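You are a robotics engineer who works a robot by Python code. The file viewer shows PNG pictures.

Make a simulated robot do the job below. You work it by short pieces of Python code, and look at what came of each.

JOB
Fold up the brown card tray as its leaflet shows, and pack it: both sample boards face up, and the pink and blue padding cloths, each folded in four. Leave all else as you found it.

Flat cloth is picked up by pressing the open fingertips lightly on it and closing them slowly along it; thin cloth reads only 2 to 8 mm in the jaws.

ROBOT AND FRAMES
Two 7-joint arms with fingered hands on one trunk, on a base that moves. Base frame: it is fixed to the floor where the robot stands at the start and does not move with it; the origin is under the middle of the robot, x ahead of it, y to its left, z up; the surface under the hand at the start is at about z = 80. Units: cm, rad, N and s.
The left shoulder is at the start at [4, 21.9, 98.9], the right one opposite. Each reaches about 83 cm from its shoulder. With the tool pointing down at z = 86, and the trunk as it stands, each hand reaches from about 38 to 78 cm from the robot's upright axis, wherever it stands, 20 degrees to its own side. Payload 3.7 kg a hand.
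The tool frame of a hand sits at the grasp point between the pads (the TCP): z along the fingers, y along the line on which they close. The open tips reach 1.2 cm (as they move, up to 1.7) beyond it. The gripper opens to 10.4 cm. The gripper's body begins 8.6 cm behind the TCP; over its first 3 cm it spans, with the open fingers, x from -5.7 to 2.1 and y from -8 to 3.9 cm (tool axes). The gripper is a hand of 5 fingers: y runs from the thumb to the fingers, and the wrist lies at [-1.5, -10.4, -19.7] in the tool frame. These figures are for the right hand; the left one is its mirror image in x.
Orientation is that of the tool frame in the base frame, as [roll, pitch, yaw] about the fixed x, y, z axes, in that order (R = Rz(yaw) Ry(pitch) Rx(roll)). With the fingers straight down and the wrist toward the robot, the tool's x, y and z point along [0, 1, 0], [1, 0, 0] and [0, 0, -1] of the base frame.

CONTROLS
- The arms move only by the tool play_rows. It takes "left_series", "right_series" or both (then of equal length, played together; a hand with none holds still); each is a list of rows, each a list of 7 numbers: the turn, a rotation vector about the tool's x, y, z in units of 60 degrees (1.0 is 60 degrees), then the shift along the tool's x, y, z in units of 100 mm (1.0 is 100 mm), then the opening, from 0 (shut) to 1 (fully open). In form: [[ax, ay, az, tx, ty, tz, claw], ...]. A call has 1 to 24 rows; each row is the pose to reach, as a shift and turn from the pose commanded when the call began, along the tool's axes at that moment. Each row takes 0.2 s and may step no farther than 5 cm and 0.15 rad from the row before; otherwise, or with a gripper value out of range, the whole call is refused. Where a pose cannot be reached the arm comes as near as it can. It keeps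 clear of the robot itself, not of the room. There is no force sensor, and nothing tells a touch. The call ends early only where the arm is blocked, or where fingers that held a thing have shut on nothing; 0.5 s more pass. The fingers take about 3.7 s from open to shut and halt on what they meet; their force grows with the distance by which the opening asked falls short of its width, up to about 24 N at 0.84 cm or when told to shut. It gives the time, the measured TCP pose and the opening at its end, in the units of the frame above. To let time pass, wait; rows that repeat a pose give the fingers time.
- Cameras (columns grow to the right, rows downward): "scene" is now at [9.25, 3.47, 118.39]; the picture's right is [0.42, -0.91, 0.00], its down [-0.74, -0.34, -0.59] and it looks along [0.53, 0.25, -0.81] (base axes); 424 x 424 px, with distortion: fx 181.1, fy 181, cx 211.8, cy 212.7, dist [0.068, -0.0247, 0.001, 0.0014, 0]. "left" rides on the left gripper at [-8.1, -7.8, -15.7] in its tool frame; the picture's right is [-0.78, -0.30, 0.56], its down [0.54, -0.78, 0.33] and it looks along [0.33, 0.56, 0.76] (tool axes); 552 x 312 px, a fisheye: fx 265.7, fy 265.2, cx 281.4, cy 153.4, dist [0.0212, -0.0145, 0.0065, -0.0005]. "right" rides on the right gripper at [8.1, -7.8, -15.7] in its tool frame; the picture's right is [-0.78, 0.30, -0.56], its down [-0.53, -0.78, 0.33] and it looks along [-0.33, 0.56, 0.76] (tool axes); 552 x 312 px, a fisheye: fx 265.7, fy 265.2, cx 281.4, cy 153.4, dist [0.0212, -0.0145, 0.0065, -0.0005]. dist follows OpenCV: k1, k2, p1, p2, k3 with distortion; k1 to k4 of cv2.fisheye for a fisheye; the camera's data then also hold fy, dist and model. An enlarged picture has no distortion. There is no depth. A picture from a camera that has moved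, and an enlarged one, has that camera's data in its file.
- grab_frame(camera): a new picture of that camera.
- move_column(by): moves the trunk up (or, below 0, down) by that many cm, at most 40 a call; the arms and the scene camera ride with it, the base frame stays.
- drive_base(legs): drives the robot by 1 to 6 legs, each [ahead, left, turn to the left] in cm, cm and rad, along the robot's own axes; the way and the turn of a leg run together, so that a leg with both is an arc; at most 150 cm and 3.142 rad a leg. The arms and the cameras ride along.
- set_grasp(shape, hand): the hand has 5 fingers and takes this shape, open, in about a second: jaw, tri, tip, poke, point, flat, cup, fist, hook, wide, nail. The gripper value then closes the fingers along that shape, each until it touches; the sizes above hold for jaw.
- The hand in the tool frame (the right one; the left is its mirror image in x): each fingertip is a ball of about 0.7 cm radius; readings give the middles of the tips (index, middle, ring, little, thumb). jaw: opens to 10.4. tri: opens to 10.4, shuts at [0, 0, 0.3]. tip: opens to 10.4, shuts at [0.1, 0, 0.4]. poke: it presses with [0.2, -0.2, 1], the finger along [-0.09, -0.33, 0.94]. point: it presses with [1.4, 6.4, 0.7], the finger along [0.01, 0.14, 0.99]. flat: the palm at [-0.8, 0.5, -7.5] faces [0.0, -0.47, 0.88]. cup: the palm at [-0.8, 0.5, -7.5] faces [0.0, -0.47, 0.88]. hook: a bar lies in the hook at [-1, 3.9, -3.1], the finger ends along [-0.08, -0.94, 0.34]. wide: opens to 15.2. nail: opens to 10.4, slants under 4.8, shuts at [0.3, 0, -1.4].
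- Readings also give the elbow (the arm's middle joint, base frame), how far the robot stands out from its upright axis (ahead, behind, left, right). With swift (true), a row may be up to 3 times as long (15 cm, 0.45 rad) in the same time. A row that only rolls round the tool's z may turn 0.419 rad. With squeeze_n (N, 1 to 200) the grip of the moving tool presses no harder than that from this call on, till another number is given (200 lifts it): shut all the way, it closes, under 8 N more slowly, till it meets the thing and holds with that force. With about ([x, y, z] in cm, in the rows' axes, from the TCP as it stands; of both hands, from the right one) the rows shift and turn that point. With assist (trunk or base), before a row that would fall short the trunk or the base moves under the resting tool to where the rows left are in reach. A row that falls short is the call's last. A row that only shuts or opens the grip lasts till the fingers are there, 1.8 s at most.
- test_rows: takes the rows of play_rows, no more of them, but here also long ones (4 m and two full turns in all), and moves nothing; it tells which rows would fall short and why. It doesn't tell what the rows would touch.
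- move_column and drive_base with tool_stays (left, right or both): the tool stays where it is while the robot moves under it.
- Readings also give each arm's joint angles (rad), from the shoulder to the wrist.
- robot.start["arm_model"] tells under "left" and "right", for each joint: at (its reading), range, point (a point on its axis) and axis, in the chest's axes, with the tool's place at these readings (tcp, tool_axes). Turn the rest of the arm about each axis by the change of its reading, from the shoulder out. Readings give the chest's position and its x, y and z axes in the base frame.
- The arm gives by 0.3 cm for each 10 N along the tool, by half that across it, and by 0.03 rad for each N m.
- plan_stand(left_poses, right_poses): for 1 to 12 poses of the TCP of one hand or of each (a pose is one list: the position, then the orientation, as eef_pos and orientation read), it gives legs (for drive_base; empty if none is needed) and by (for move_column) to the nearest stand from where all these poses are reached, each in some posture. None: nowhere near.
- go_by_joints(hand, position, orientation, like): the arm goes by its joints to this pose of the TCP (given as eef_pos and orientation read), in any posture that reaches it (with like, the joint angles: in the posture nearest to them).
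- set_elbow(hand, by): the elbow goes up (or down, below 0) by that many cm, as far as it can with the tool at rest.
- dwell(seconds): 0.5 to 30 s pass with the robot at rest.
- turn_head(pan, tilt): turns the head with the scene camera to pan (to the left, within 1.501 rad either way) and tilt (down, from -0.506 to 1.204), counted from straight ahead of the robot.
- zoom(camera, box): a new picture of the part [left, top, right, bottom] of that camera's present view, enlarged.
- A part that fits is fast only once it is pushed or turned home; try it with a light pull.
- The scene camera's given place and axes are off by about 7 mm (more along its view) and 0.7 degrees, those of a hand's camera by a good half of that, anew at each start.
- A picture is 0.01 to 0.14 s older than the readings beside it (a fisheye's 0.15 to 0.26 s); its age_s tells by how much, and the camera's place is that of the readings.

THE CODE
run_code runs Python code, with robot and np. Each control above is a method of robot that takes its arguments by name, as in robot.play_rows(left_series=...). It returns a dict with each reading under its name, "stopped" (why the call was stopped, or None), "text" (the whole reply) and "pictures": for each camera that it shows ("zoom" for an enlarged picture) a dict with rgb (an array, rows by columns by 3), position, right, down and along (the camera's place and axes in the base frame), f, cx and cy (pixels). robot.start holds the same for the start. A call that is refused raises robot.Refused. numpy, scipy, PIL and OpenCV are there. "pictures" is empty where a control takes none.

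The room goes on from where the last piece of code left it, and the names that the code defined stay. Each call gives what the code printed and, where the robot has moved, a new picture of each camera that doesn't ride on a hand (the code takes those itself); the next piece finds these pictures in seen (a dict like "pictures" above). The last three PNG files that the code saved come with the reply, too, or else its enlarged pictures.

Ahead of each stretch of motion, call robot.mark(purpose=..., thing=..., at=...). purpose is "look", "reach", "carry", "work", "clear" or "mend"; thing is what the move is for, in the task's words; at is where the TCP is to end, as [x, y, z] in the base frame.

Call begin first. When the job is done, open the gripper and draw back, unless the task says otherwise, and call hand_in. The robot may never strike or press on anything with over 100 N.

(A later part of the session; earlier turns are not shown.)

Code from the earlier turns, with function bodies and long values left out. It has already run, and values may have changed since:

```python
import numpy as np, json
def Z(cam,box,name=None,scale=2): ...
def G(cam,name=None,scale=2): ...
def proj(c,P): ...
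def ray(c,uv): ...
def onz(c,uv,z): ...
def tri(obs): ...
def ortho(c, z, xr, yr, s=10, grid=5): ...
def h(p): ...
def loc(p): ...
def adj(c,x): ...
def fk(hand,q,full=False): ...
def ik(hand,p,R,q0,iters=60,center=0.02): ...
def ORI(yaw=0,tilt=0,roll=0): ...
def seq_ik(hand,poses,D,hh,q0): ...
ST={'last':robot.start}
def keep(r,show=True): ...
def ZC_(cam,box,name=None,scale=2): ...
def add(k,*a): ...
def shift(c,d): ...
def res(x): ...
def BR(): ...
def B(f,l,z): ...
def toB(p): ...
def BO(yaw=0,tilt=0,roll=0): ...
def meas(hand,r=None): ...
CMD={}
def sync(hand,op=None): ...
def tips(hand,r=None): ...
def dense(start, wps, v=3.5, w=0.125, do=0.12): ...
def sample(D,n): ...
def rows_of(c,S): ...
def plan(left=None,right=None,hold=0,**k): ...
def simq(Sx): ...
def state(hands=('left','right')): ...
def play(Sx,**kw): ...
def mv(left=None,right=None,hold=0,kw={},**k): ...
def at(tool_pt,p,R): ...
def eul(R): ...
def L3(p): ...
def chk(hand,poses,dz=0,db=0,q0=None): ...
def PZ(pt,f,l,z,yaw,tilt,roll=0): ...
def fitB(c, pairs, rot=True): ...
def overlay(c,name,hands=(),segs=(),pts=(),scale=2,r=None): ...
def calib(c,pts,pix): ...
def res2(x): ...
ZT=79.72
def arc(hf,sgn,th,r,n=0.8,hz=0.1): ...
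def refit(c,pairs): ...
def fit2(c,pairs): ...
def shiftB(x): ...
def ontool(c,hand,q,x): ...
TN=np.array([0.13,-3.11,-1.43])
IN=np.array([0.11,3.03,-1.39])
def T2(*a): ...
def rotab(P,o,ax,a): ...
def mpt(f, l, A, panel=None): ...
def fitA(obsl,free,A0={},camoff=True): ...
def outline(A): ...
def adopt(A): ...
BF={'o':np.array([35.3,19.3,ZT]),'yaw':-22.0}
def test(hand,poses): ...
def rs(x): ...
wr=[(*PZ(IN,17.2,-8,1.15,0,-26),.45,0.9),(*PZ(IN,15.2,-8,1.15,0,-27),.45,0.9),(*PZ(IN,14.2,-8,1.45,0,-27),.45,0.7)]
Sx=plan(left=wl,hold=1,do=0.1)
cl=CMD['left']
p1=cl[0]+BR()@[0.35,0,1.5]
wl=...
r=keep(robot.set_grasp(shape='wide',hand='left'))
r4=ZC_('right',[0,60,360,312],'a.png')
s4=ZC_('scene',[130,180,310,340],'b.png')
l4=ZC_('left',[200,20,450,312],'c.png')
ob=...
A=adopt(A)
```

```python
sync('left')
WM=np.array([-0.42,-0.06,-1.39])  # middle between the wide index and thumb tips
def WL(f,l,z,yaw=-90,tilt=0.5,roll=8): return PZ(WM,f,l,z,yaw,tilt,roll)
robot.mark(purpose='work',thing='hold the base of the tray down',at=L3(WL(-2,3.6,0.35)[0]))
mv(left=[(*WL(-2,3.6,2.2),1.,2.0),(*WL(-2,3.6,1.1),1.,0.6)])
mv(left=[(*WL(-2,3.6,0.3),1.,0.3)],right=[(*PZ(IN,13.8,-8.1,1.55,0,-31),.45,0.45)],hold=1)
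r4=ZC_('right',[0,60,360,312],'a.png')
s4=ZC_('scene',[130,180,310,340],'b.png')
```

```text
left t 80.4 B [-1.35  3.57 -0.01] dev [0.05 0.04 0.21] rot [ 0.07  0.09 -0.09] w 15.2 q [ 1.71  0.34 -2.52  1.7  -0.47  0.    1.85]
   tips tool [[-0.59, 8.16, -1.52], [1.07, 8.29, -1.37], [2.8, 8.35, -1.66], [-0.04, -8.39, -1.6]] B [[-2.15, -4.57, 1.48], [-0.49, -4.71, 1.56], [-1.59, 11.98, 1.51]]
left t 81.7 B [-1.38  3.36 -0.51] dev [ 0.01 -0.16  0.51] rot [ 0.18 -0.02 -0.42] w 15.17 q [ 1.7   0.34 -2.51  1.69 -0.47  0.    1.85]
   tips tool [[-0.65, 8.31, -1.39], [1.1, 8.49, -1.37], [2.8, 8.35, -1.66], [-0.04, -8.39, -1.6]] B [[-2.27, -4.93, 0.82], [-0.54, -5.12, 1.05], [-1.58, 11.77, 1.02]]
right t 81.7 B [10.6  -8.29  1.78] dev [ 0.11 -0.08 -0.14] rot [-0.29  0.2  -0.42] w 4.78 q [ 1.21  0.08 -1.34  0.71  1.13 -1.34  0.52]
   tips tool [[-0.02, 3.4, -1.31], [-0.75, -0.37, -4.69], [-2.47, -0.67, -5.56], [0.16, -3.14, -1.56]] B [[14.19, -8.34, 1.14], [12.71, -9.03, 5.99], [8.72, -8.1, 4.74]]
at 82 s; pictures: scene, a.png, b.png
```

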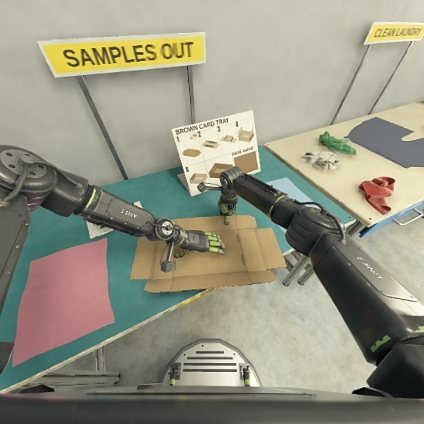

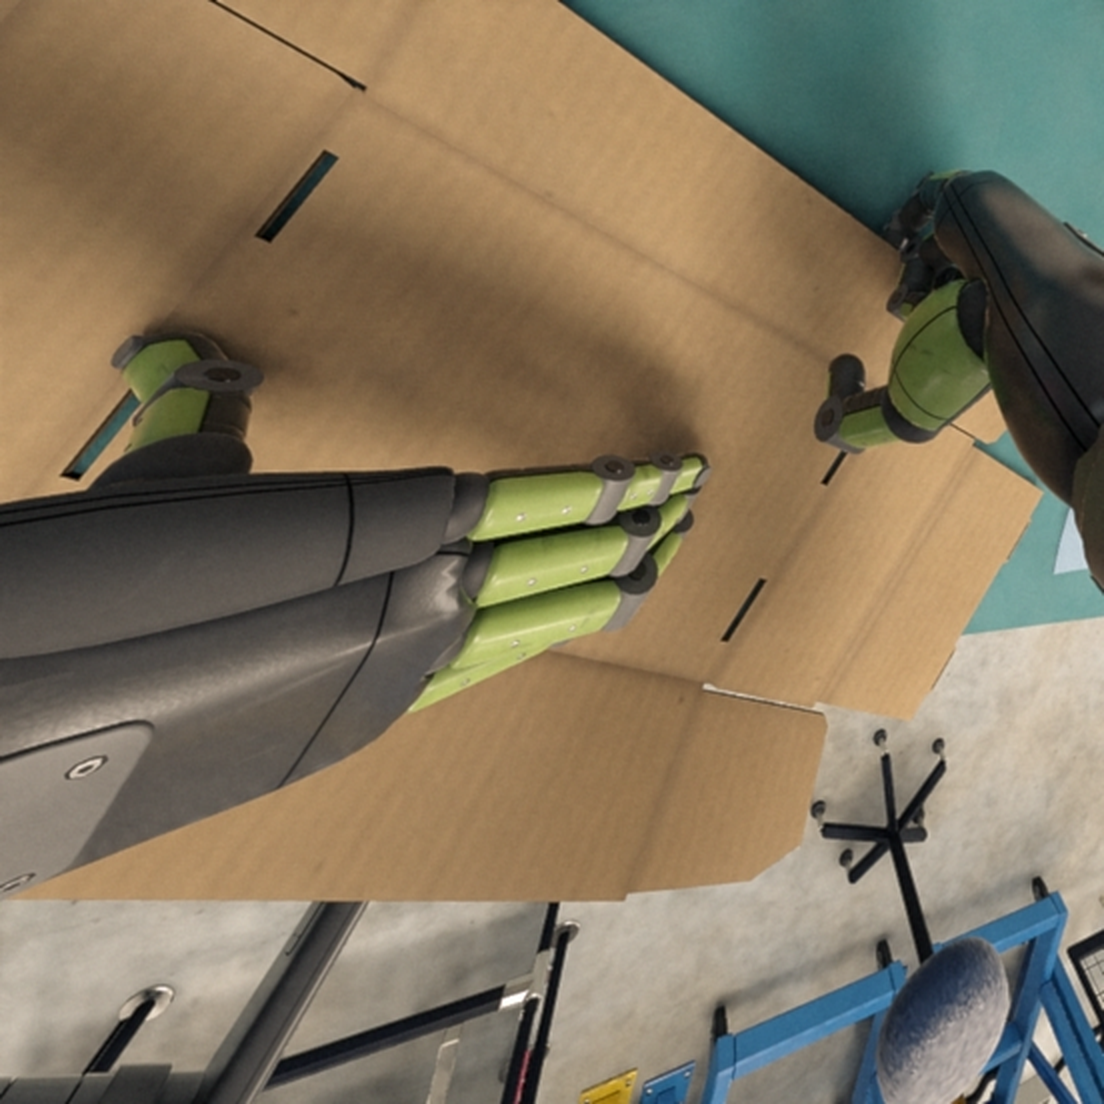

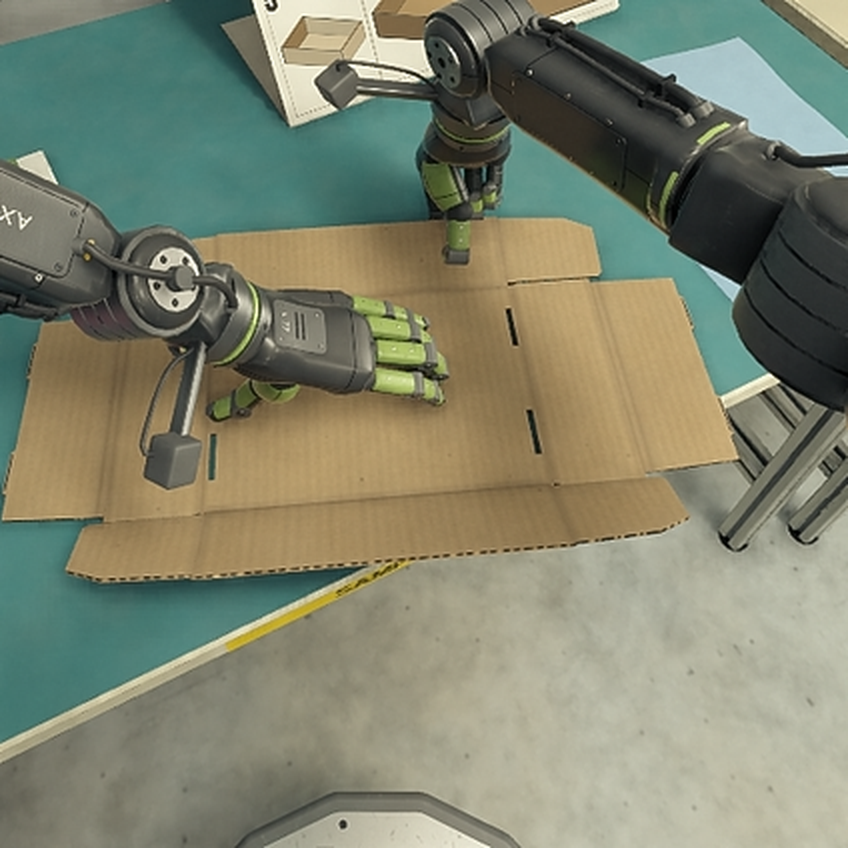

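```python
def base_pts(c,pix):
    names=[(6.53,-12.15),(2.9,-12.15),(-2.9,-12.15),(-6.53,-12.15),(6.53,12.15),(2.9,12.15),(-2.9,12.15),(-6.53,12.15)]
    return [(m,c,q) for m,q in zip(names,pix) if q]
ob=base_pts(s4,[(508,309),(515,345),(529,410),(538,453),None,None,(213,434),(212,479)])+[((9.07,-12.55),s4,(507,284)),((-8.3,26.83),s4,(2,520)),((8.3,-26.83),s4,(672,279)),((-8.3,-26.83),s4,(738,459)),((15.65,-12.52),s4,(497,218)),((-15.65,12.52),s4,(190,579))]
A=fitA(ob,['f','l','yaw','wN','wF'],A0={'wN':40,'wF':15},camoff=False); A=adopt(A); state()
print([toB(onz(r4,h(q),ZT+.16)) for q in [(365,90),(331,155),(263,237),(824,483),(764,580),(725,640)]])
w=[]
for th in (28,40,55,70,85,100,113,126,138):
    f,z=arc(9.1,1,th,5.45,0.75,0.15); w.append((*PZ(IN,f,np.interp(th,[20,100],[-8.3,-8.8]),z,0,np.interp(th,[20,60,100,140],[-31,-22,-10,-6])),.45,0.8))
print([toB(a[0]+a[1]@IN) for a in w])
```

```text
{'wN': 31.33, 'wF': 11.4, 'f': -0.69, 'l': -0.21, 'yaw': -1.57} rms 0.32 off [[-0.0, 0.0, 0.0]]
left t 81.7 B [-0.79  3.55 -0.51] dev [ 0.02 -0.16  0.51] rot [ 0.18 -0.02 -0.42] w 15.17 q [ 1.7   0.34 -2.51  1.69 -0.47  0.    1.85]
   tips tool [[-0.65, 8.31, -1.39], [1.1, 8.49, -1.37], [2.8, 8.35, -1.66], [-0.04, -8.39, -1.6]] B [[-1.46, -4.77, 0.82], [0.28, -4.91, 1.05], [-1.22, 11.94, 1.02]]
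right t 81.7 B [11.51 -7.77  1.78] dev [ 0.12 -0.08 -0.14] rot [-0.29  0.2  -0.42] w 4.78 q [ 1.21  0.08 -1.34  0.71  1.13 -1.34  0.52]
   tips tool [[-0.02, 3.4, -1.31], [-0.75, -0.37, -4.69], [-2.47, -0.67, -5.56], [0.16, -3.14, -1.56]] B [[15.09, -7.72, 1.14], [13.63, -8.46, 5.99], [9.62, -7.63, 4.74]]
[array([ 8.83, 11.92,  0.16]), array([ 6.31, 11.51,  0.16]), array([ 2.83, 11.5 ,  0.16]), array([  2.96, -12.7 ,   0.16]), array([ -2.91, -12.83,   0.16]), array([ -6.44, -12.81,   0.16])]
[array([14.26, -8.35,  2.05]), array([13.76, -8.43,  3.08]), array([12.84, -8.52,  4.18]), array([11.67, -8.61,  5.01]), array([10.32, -8.71,  5.51]), array([ 8.89, -8.8 ,  5.65]), array([ 7.66, -8.8 ,  5.46]), array([ 6.5, -8.8,  5. ]), array([ 5.55, -8.8 ,  4.35])]
at 82 s; pictures: none, as the robot has not moved
```

```python
r4=ZC_('right',[265,110,335,180]); overlay(r4,'a.png',['right'],outline(A))
l4=ZC_('left',[120,0,300,150]); overlay(l4,'b.png',['right'],outline(A))
s5=ZC_('scene',[205,195,255,245]); overlay(s5,'c.png',['right'],outline(A))
```

```text
at 82 s; pictures: a.png, b.png, c.png
```

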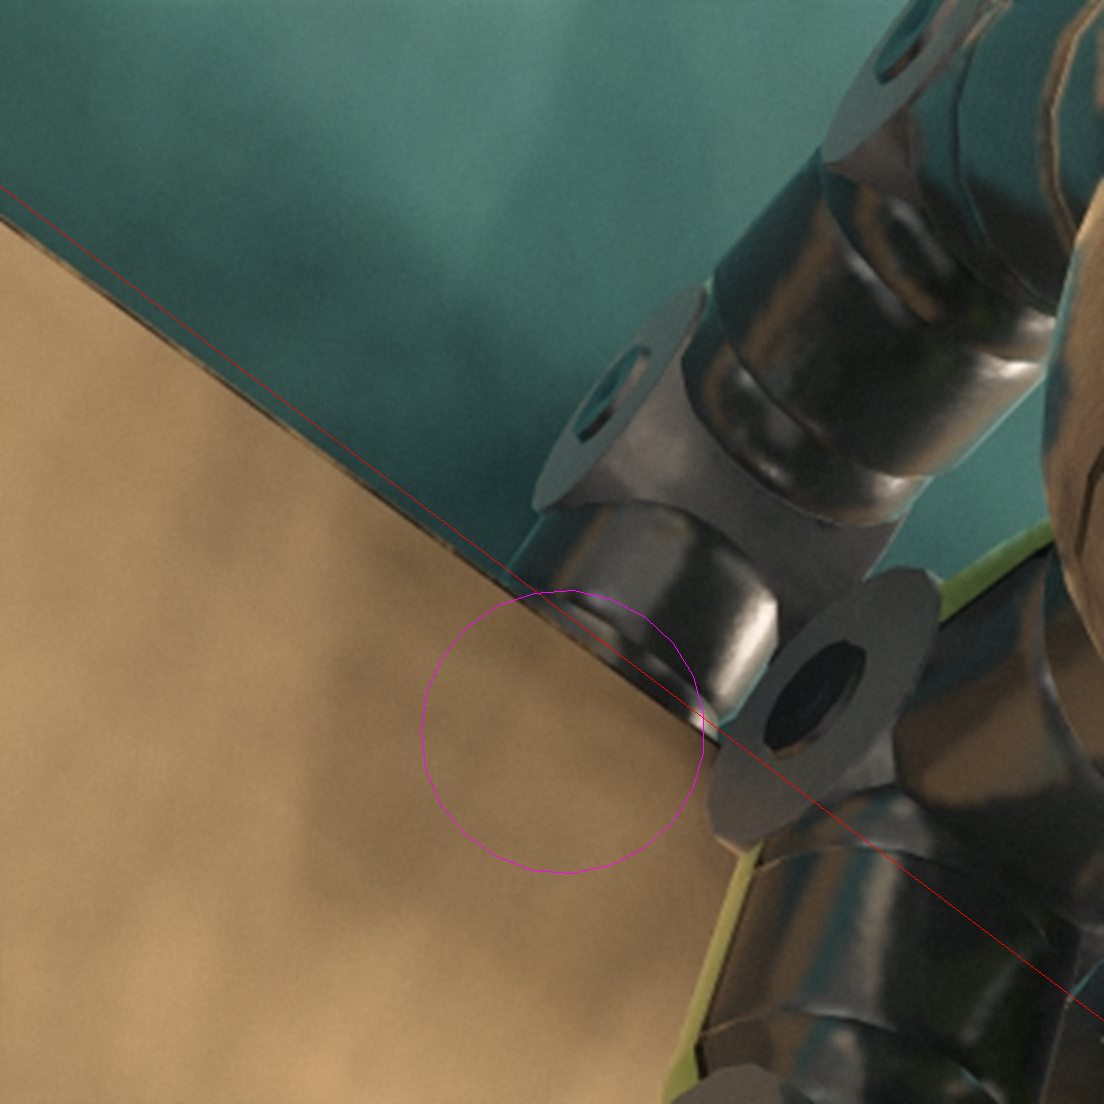

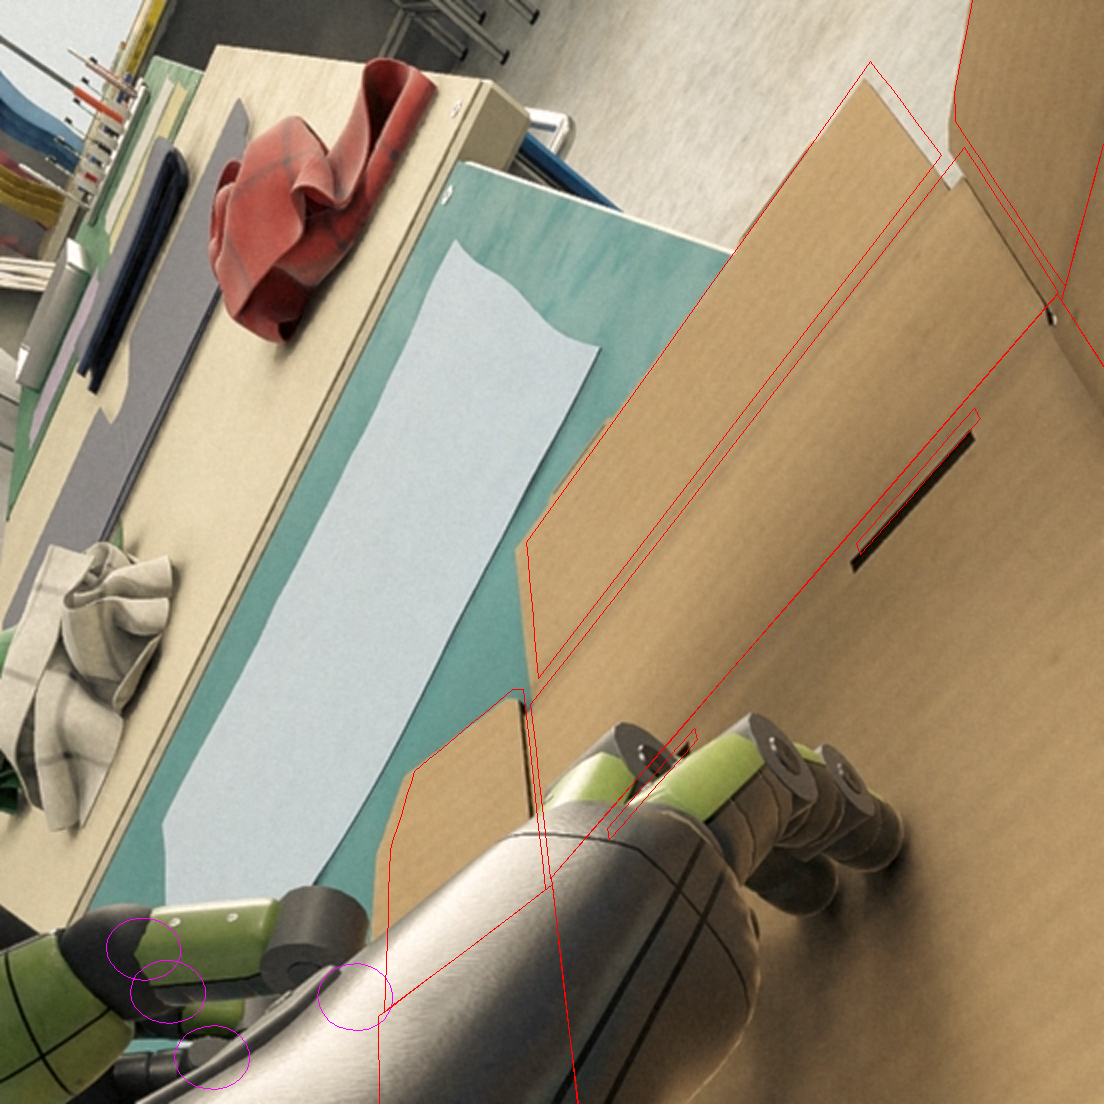

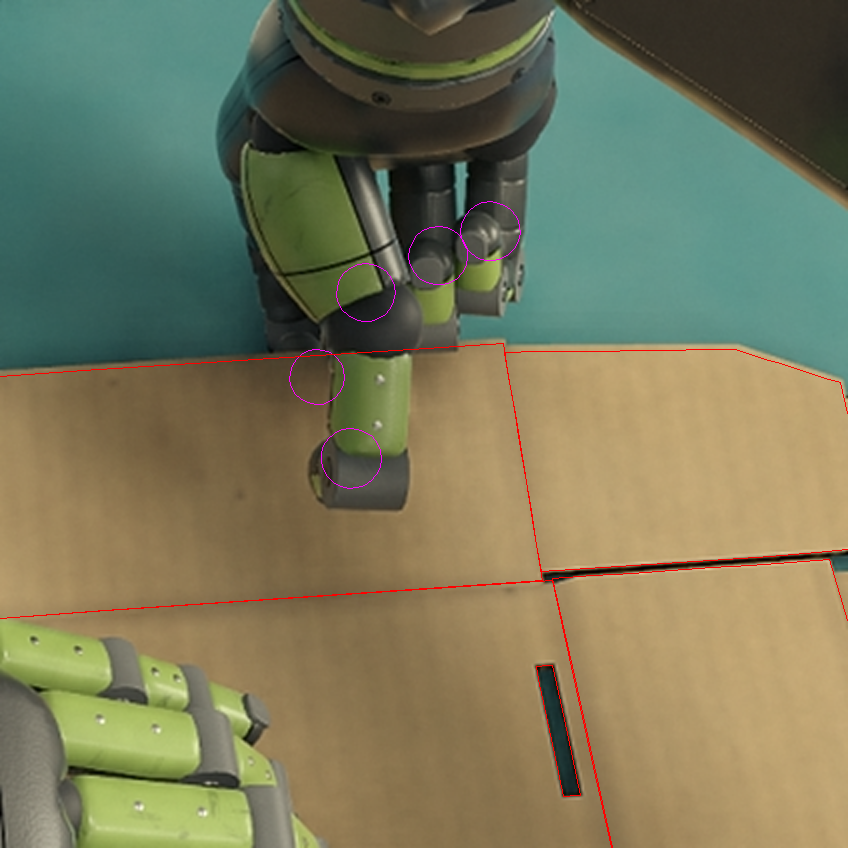

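```python
w0=[(*PZ(IN,13.9,-7.8,1.65,0,-32),.45,0.5),(*PZ(IN,13.75,-7.9,2.3,0,-31),.45,0.6)]
w=[]
for th in (44,56,70,85):
    f,z=arc(9.0,1,th,5.3,0.75,0.15); w.append((*PZ(IN,f,np.interp(th,[20,100],[-7.9,-8.5]),z,0,np.interp(th,[20,60,100,140],[-31,-22,-10,-6])),.45,0.8))
robot.mark(purpose='work',thing='fold up the far long wall',at=L3(w[-1][0]))
mv(right=w0+w); state(['left'])
r4=ZC_('right',[0,60,360,312],'a.png')
s4=ZC_('scene',[130,180,310,340],'b.png')
```

```text
right t 84.0 B [ 7.16 -8.4   4.96] dev [0.23 0.1  0.18] rot [-0.4  -0.31 -0.11] w 4.55 q [ 1.16  0.42 -1.4   1.49  0.86 -1.32  1.01]
   tips tool [[0.06, 2.79, -1.39], [-0.87, -0.51, -4.65], [-2.47, -0.67, -5.56], [0.16, -3.14, -1.56]] B [[10.2, -8.34, 5.62], [7.8, -9.23, 9.6], [4.5, -8.21, 7.24]]
left t 84.0 B [-0.88  3.56 -0.53] dev [-0.08 -0.15  0.49] rot [-0.1   0.03 -0.11] w 15.2 q [ 1.69  0.34 -2.51  1.69 -0.47 -0.    1.84]
   tips tool [[-0.61, 8.15, -1.42], [1.15, 8.33, -1.25], [2.8, 8.35, -1.66], [-0.04, -8.39, -1.6]] B [[-1.48, -4.59, 0.88], [0.29, -4.73, 0.95], [-1.36, 11.96, 0.96]]
at 84 s; pictures: scene, a.png, b.png
```

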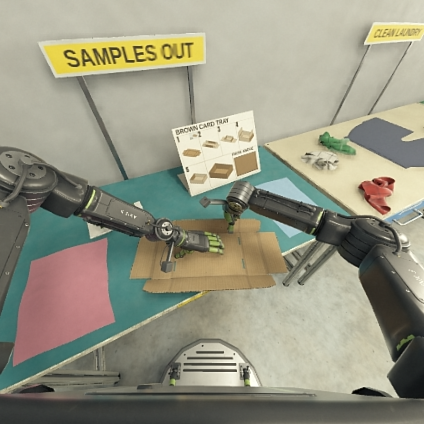

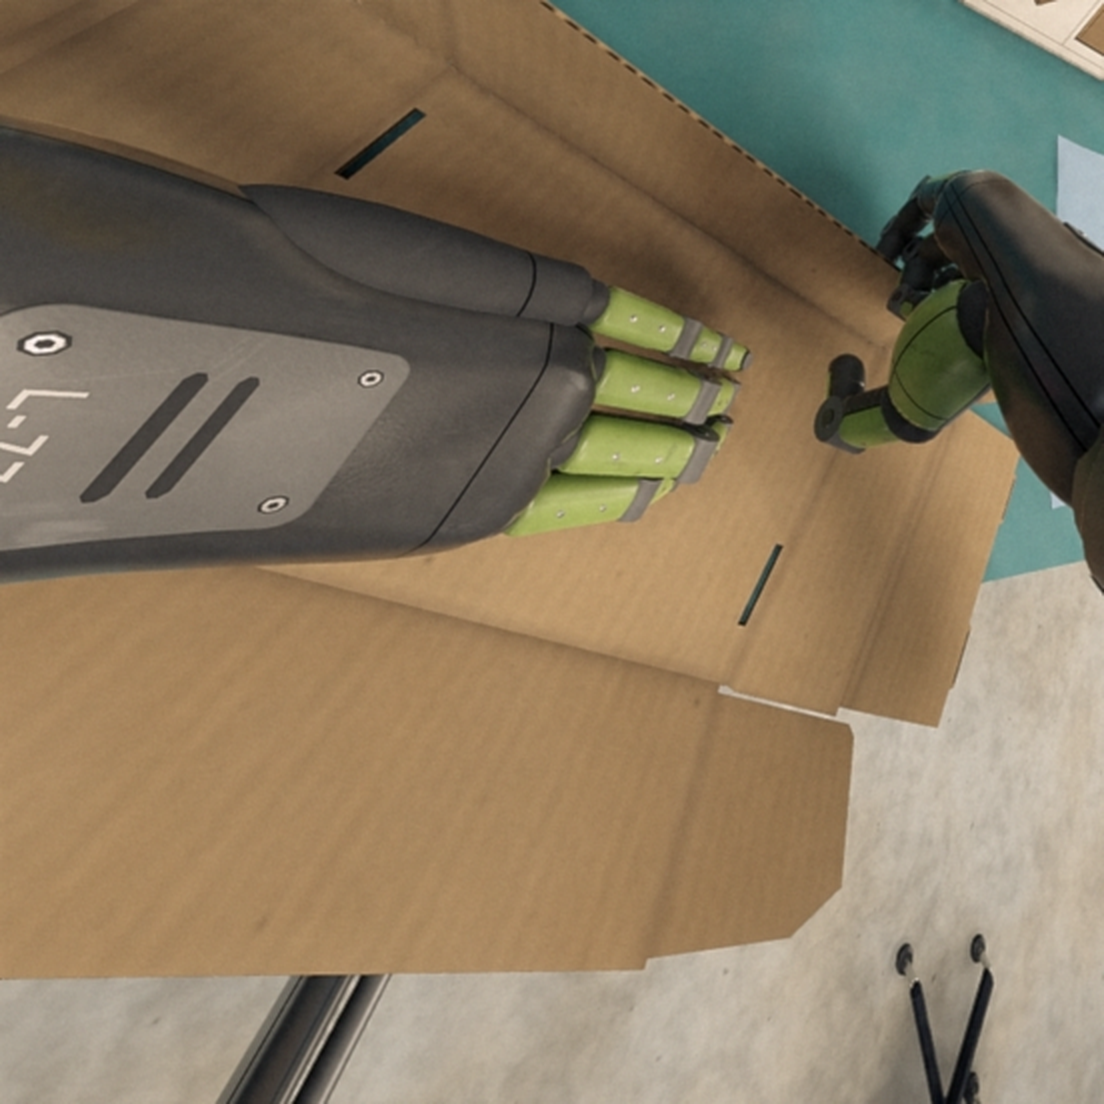

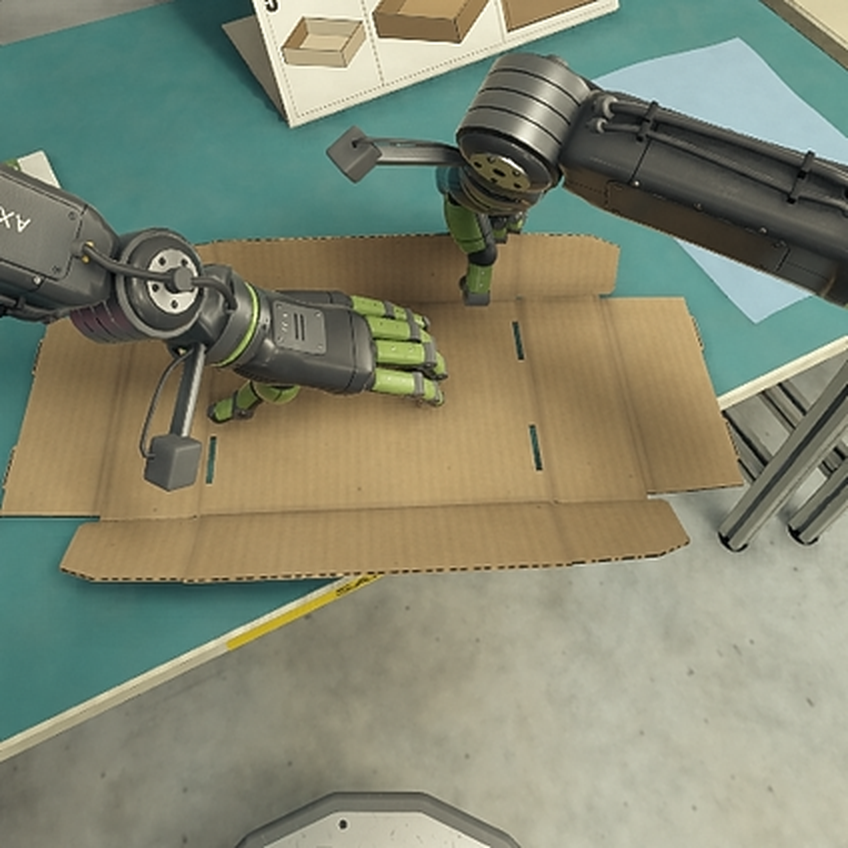

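```python
ob=base_pts(s4,[(515,322),(521,359),(532,425),(540,470),None,None,(213,437),(211,483)])+[((-8.3,26.83),s4,(-1,515)),((8.3,-26.83),s4,(682,298)),((-8.3,-26.83),s4,(744,483)),((15.65,-12.52),s4,(521,232)),((13.9,-20.95),s4,(617,246)),((-15.65,12.52),s4,(184,581))]
A=fitA(ob,['f','l','yaw','wN','wF'],A0={'wN':32,'wF':75},camoff=False); A=adopt(A); state()
t=toB(tips('right')[0]); print(t, 'r',np.hypot(t[0]-9,t[2]-.15))
w=[]
for th in (85,98,110,121,131,140):
    f,z=arc(8.9,1,th,np.interp(th,[80,140],[5.6,5.3]),0.75,0.15); w.append((*PZ(IN,f,t[1]-0.2,z,3,np.interp(th,[70,100,140],[-15,-10,-6])),.45,0.8))
print([toB(a[0]+a[1]@IN) for a in w])
robot.mark(purpose='work',thing='fold the far long wall past upright',at=L3(w[-1][0]))
Sx=plan(right=w,hold=2); cl=CMD['left']; Sx['left']=[(cl[0]+[0,0,-0.25],cl[1],1.)]*len(Sx['right'])
play(Sx); state()
r4=ZC_('right',[0,60,360,312],'a.png')
s4=ZC_('scene',[130,180,310,340],'b.png')
l4=ZC_('left',[120,0,450,312],'c.png')
```

```text
{'wN': 33.04, 'wF': 71.91, 'f': -0.83, 'l': -0.1, 'yaw': -2.31} rms 0.42 off [[-0.0, -0.0, 0.0]]
left t 84.0 B [-0.2   3.65 -0.53] dev [-0.07 -0.16  0.49] rot [-0.1   0.03 -0.11] w 15.2 q [ 1.69  0.34 -2.51  1.69 -0.47 -0.    1.84]
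   tips tool [[-0.61, 8.15, -1.42], [1.15, 8.33, -1.25], [2.8, 8.35, -1.66], [-0.04, -8.39, -1.6]] B [[-0.47, -4.52, 0.88], [1.31, -4.58, 0.95], [-1.02, 12.02, 0.96]]
right t 84.0 B [ 8.31 -7.97  4.96] dev [0.22 0.11 0.18] rot [-0.39 -0.33 -0.11] w 4.55 q [ 1.16  0.42 -1.4   1.49  0.86 -1.32  1.01]
   tips tool [[0.06, 2.79, -1.39], [-0.87, -0.51, -4.65], [-2.47, -0.67, -5.56], [0.16, -3.14, -1.56]] B [[11.35, -7.79, 5.62], [8.99, -8.78, 9.6], [5.65, -7.89, 7.24]]
[11.35 -7.79  5.62] r 5.958139400405349
[array([10.13, -7.99,  5.64]), array([ 8.88, -7.99,  5.71]), array([ 7.74, -7.99,  5.53]), array([ 6.76, -7.99,  5.16]), array([ 5.96, -7.99,  4.68]), array([ 5.32, -7.99,  4.13])]
left t 86.8 B [-0.3   3.55 -0.56] dev [-0.17 -0.26  0.71] rot [-0.18 -0.49 -0.42] w 15.2 q [ 1.68  0.34 -2.51  1.69 -0.48 -0.01  1.84]
   tips tool [[-0.56, 8.36, -1.51], [1.21, 8.29, -1.29], [2.8, 8.35, -1.66], [0.04, -8.32, -1.56]] B [[-0.57, -4.82, 0.95], [1.2, -4.64, 1.0], [-1.0, 11.86, 0.89]]
right t 86.8 B [ 2.53 -8.01  3.68] dev [0.36 0.25 0.61] rot [ 0.05 -0.98 -0.23] w 4.73 q [ 1.06  0.56 -1.46  1.84  0.58 -1.32  1.26]
   tips tool [[0.07, 3.03, -1.45], [-0.87, -0.51, -4.65], [-2.47, -0.67, -5.56], [0.16, -3.14, -1.56]] B [[5.67, -7.79, 4.86], [2.48, -8.88, 8.36], [-0.46, -7.99, 5.51]]
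at 87 s; pictures: scene, a.png, b.png, c.png
```

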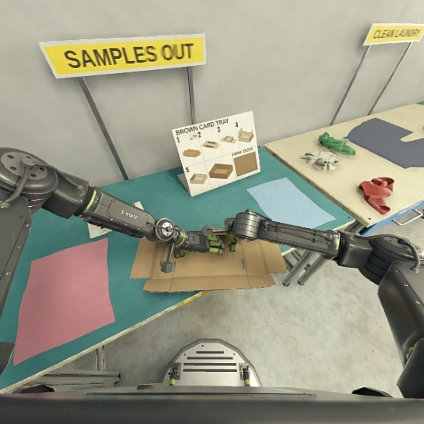

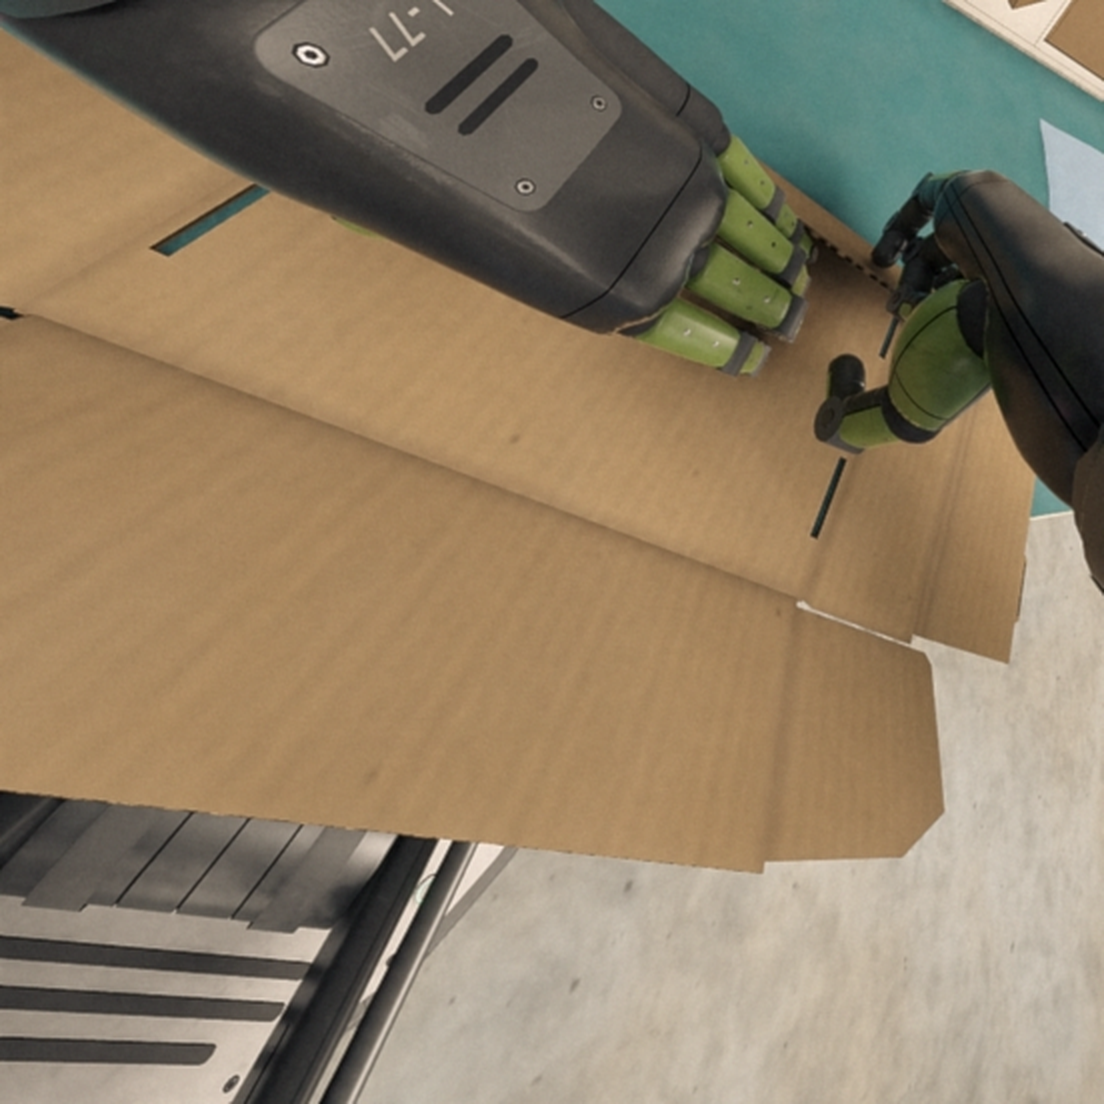

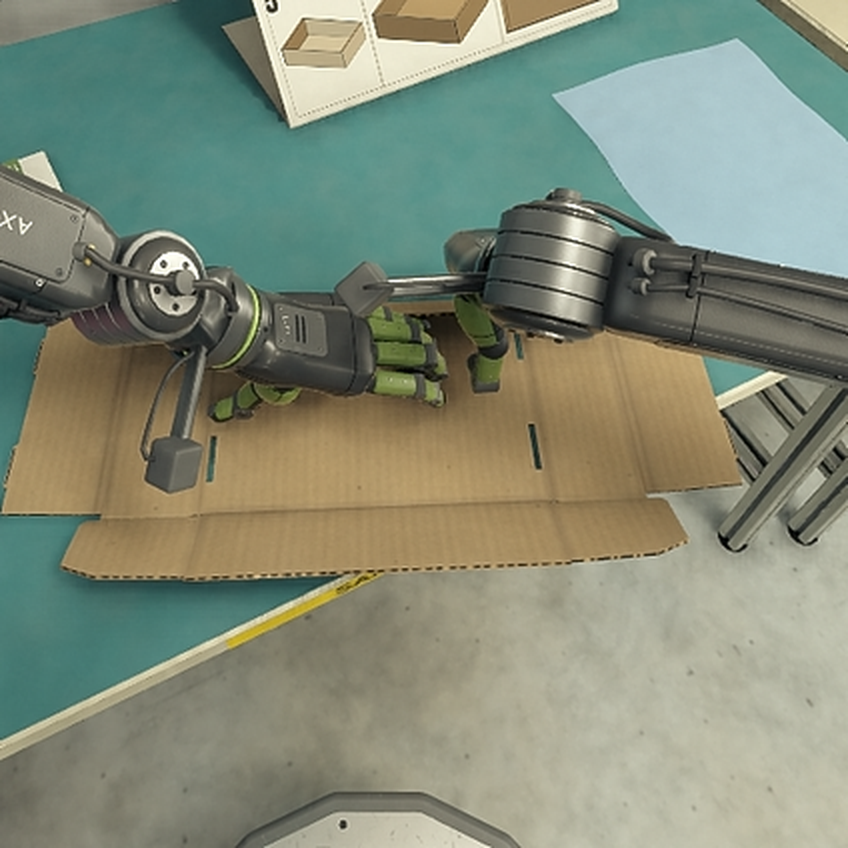

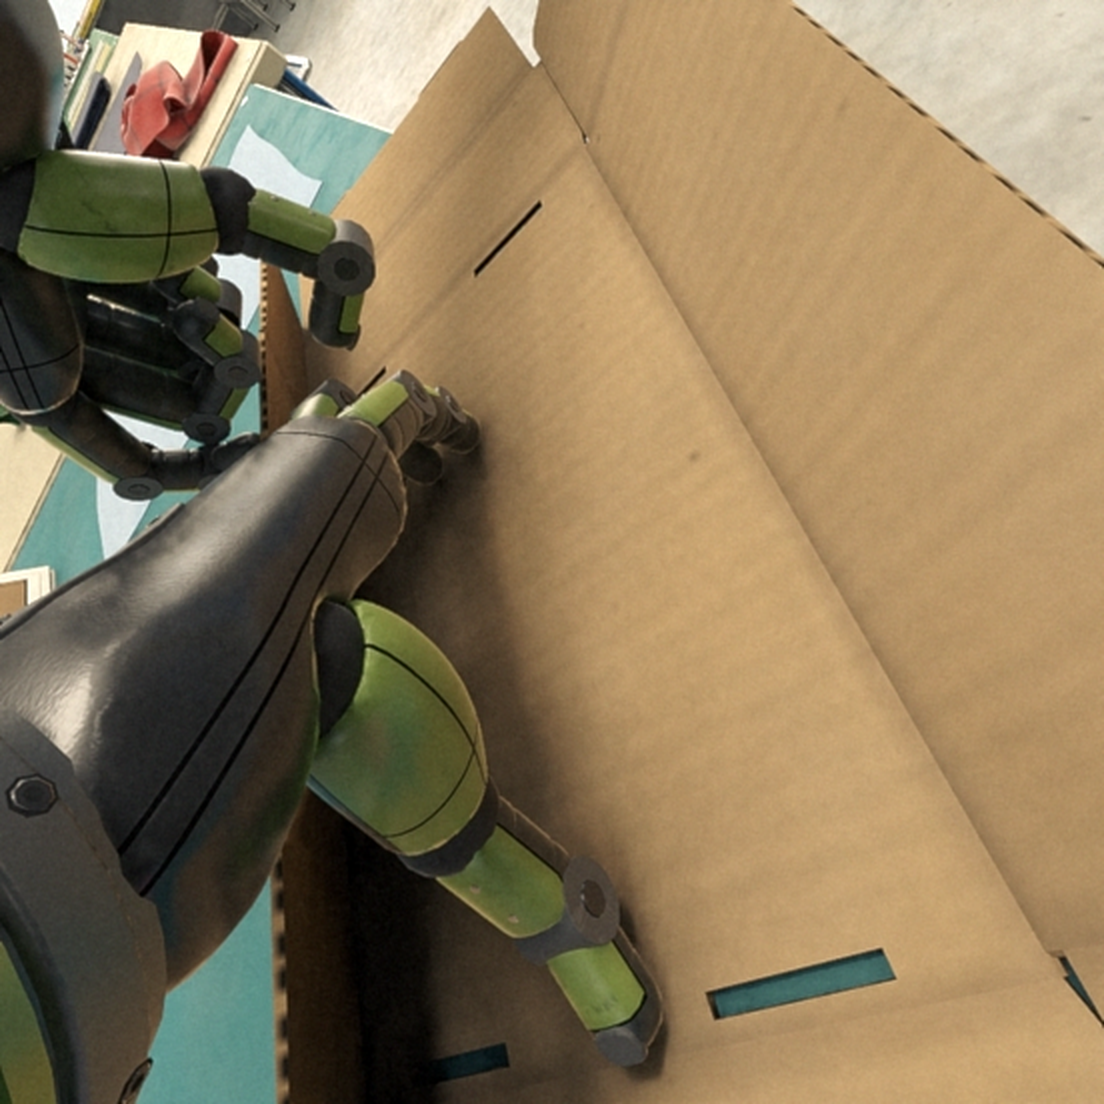

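```python
w=[]
for th in (120,100,80):
    f,z=arc(8.9,1,th,5.6,0.9,0.15); w.append((*PZ(IN,f,-8.0,z,3,-8),.45,1.5))
w+=[(*PZ(IN,11.3,-8.3,8.0,3,-6),.45,2),(*PZ(IN,8,-9.5,10.5,3,0),.45,3),(*PZ(TN,-11,-10.5,10,12,8),.45,3.5),(*PZ(TN,-17,-10,7.5,18,14),.45,3)]
robot.mark(purpose='reach',thing='under the near long wall',at=L3(w[-1][0]))
Sx=plan(right=w,hold=1); print(robot.test_rows(right_series=rows_of(CMD['right'],Sx['right']))['text'])
play(Sx); state()
r4=ZC_('right',[0,0,400,312],'a.png')
s4=ZC_('scene',[130,180,310,340],'b.png')
l4=ZC_('left',[120,0,450,312],'c.png')
```

```text
right hand would fall short: row 13, 14 (row 13: joint 4 at its end (1 is at the shoulder); short by 1.0 cm and 0.017 rad; the last pose is in reach with the trunk moved by -35.0 cm; with assist the robot looks for a place from which the rows are in reach)
right fingertips at the last pose, as now bent (base frame): [[19.6, 16.8, 88.6], [15.3, 16.1, 91.0], [14.7, 14.5, 91.8], [14.4, 13.3, 92.3], [13.5, 17.2, 87.2]]
left t 90.0 B [-0.21  3.61 -0.56] dev [-0.08 -0.2   0.71] rot [-0.21 -0.09 -0.02] w 15.2 q [ 1.69  0.34 -2.5   1.68 -0.47  0.    1.84]
   tips tool [[-0.56, 8.36, -1.51], [1.14, 8.29, -1.24], [2.8, 8.35, -1.66], [0.05, -8.46, -1.61]] B [[-0.41, -4.77, 0.96], [1.3, -4.58, 0.93], [-0.95, 12.06, 0.94]]
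right t 90.0 B [-12.85  -8.98   7.08] dev [0.91 0.1  0.22] rot [-0.14  0.84 -1.07] w 4.64 q [ 0.85  0.86 -1.69  2.51 -0.1  -1.4   1.42]
   tips tool [[0.06, 2.96, -1.4], [-0.87, -0.51, -4.65], [-2.47, -0.67, -5.56], [0.16, -3.14, -1.56]] B [[-10.41, -8.18, 9.12], [-14.08, -10.28, 11.49], [-16.16, -9.82, 7.88]]
at 90 s; pictures: scene, a.png, b.png, c.png
```

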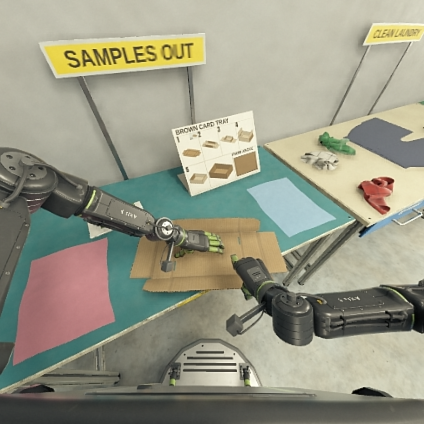

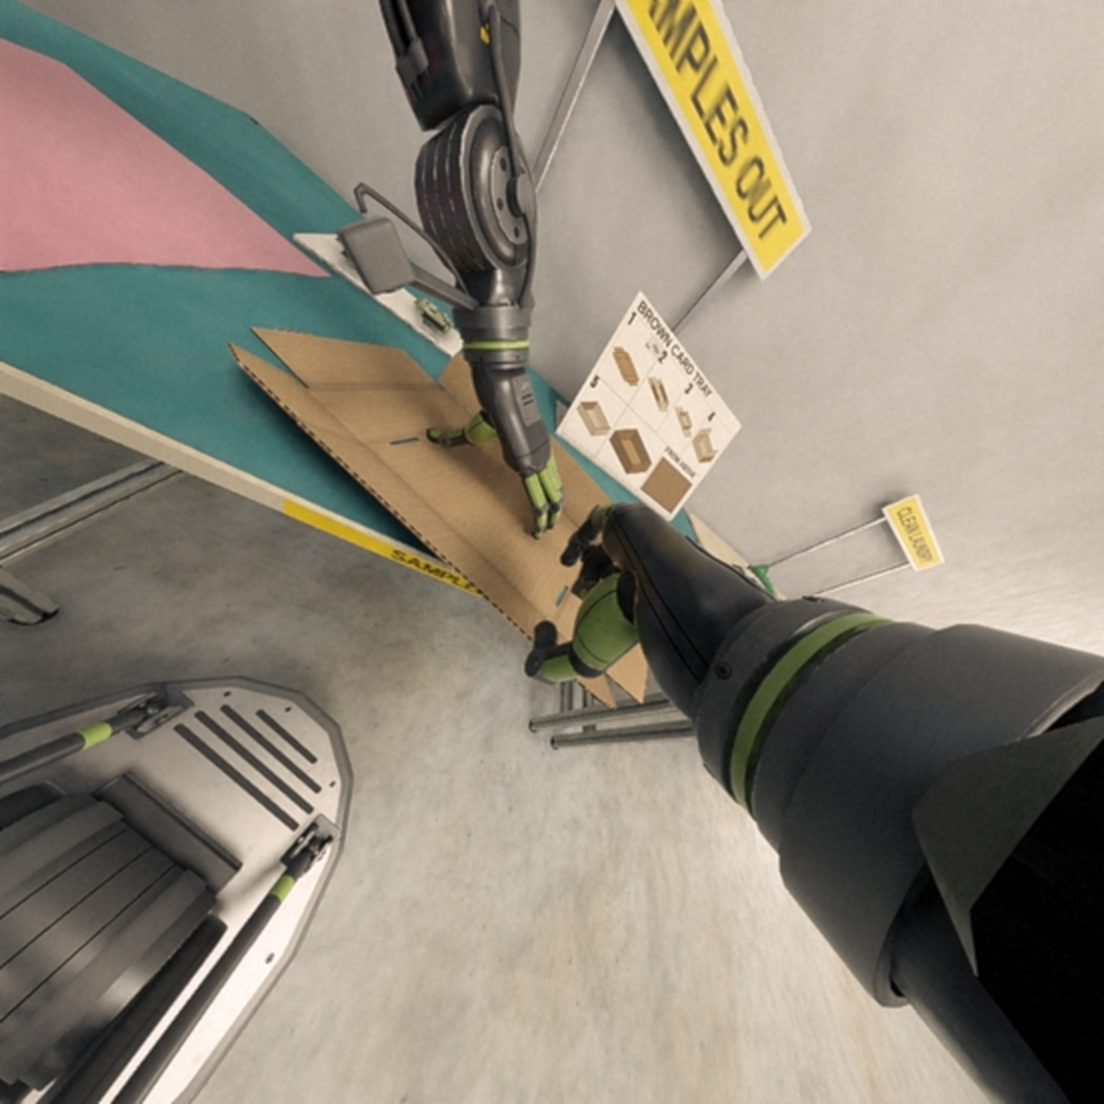

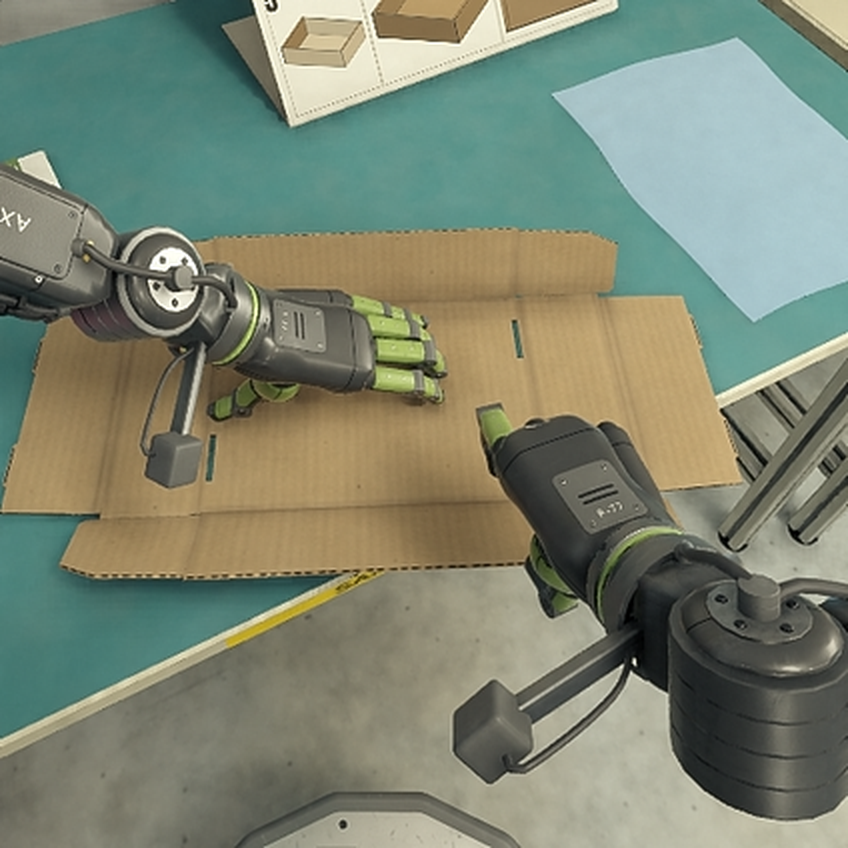

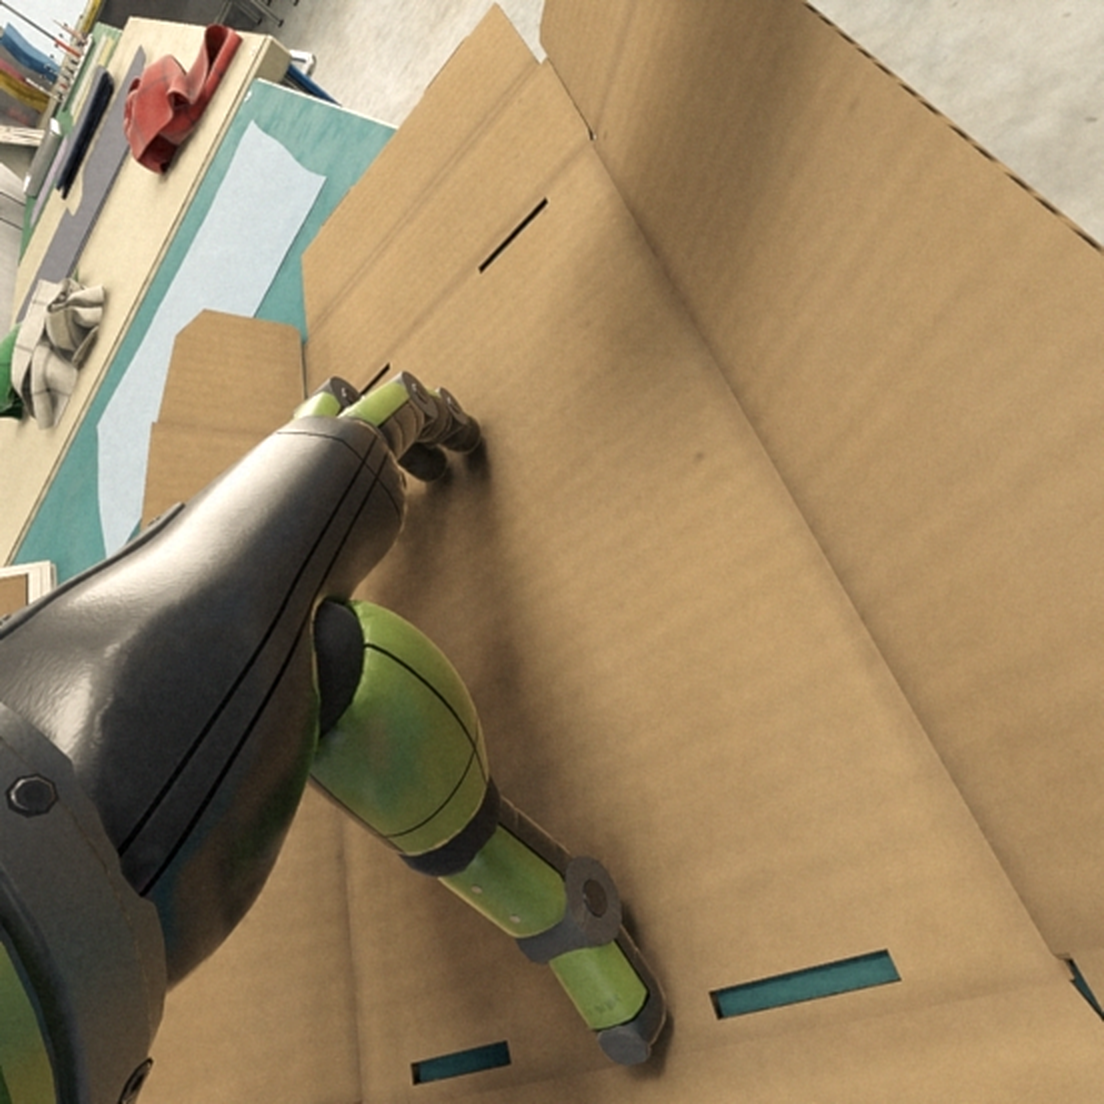

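```python
ob=base_pts(s4,[(514,320),(520,358),None,None,None,None,(213,435),(211,481)])+[((-8.3,26.83),s4,(1,511)),((8.3,-26.83),s4,(681,296)),((-8.3,-26.83),s4,(742,481)),((15.65,-12.52),s4,(518,228)),((15.65,12.52),s4,(212,237)),((13.9,-20.95),s4,(617,243)),((-15.65,12.52),s4,(184,578))]
A=fitA(ob,['f','l','yaw','wN','wF'],A0={'wN':32,'wF':66},camoff=False); A=adopt(A)
wr=[(*PZ(TN,-16.3,-10,5,14,16),.45,2),(*PZ(TN,-16.0,-9.8,1.9,12,22),.45,1.6),(*PZ(TN,-14.0,-9.6,1.9,10,22),.45,1.2)]
wl=[(*WL(-0.7,3.6,1.6,roll=7),1.,1.0),(*WL(1.7,3.6,1.6,roll=6),1.,1.4),(*WL(1.7,3.6,0.1,roll=6),1.,0.7)]
robot.mark(purpose='reach',thing='under the near long wall',at=L3(wr[-1][0]))
Sx=plan(left=wl,right=wr,hold=1)
tx=robot.test_rows(right_series=rows_of(CMD['right'],Sx['right']),left_series=rows_of(CMD['left'],Sx['left']))['text']; print(tx)
```

```text
{'wN': 32.52, 'wF': 68.59, 'f': 0.05, 'l': -0.01, 'yaw': -0.04} rms 0.37 off [[0.0, -0.0, 0.0]]
every row is in reach
left fingertips at the last pose, as now bent (base frame): [[32.7, 15.3, 80.0], [34.3, 14.7, 80.0], [35.8, 14.1, 80.5], [37.5, 14.0, 82.8], [39.2, 30.7, 80.0]]
right fingertips at the last pose, as now bent (base frame): [[23.0, 14.8, 83.9], [18.5, 14.8, 85.7], [17.6, 13.3, 86.5], [17.0, 12.2, 87.0], [17.4, 16.0, 81.8]]
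at 90 s; pictures: scene
```

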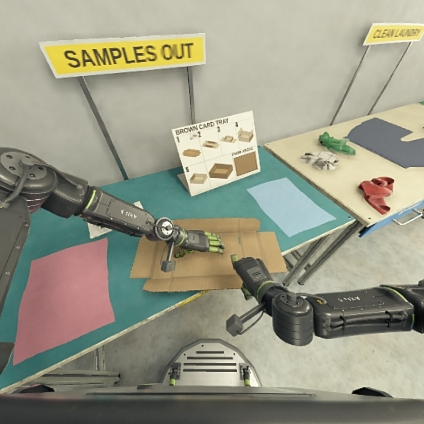

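```python
import re,ast
def resync(hand,rot='cmd'):
    tx=robot.test_rows(**{hand+'_series':[[0,0,0,0,0,0,float(CMD[hand][2])]]})['text']
    m=re.search(hand+r' fingertips at the last pose.*?(\[\[.*?\]\])',tx); F=np.array(ast.literal_eval(m.group(1)))
    R=CMD[hand][1] if rot=='cmd' else meas(hand)[1]
    p=(F-np.array(ST['last'][hand+'_fingertips'])@R.T).mean(0)
    print(hand,'resync',BR().T@(p-CMD[hand][0])); CMD[hand][0]=p; CMD[hand][1]=R
resync('right','meas'); resync('left')
robot.mark(purpose='reach',thing='under the near long wall',at=L3(wr[-1][0]))
mv(left=wl,right=wr,hold=1)
r4=ZC_('right',[60,0,400,312],'a.png')
```

```text
right resync [1.05 0.05 0.1 ]
left resync [-0.03 -0.04  0.01]
left t 92.6 B [ 2.43  3.5  -0.57] dev [ 0.17 -0.03  0.67] rot [ 0.13 -0.42  0.12] w 15.2 q [ 1.62  0.36 -2.4   1.51 -0.48  0.22  1.77]
   tips tool [[-0.56, 8.36, -1.51], [1.06, 8.39, -1.34], [2.8, 8.35, -1.66], [0.05, -8.46, -1.61]] B [[1.72, -4.86, 0.92], [3.35, -4.88, 0.94], [2.28, 11.97, 0.98]]
right t 92.6 B [-10.66  -9.12   1.7 ] dev [-0.05  0.01 -0.04] rot [-0.4  -0.05  0.26] w 4.64 q [ 0.68  0.79 -1.74  2.29 -0.48 -1.37  1.59]
   tips tool [[0.06, 2.96, -1.4], [-0.87, -0.51, -4.65], [-2.47, -0.67, -5.56], [0.16, -3.14, -1.56]] B [[-8.49, -8.65, 4.11], [-12.69, -10.34, 5.83], [-14.13, -9.58, 1.97]]
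at 93 s; pictures: scene, a.png
```

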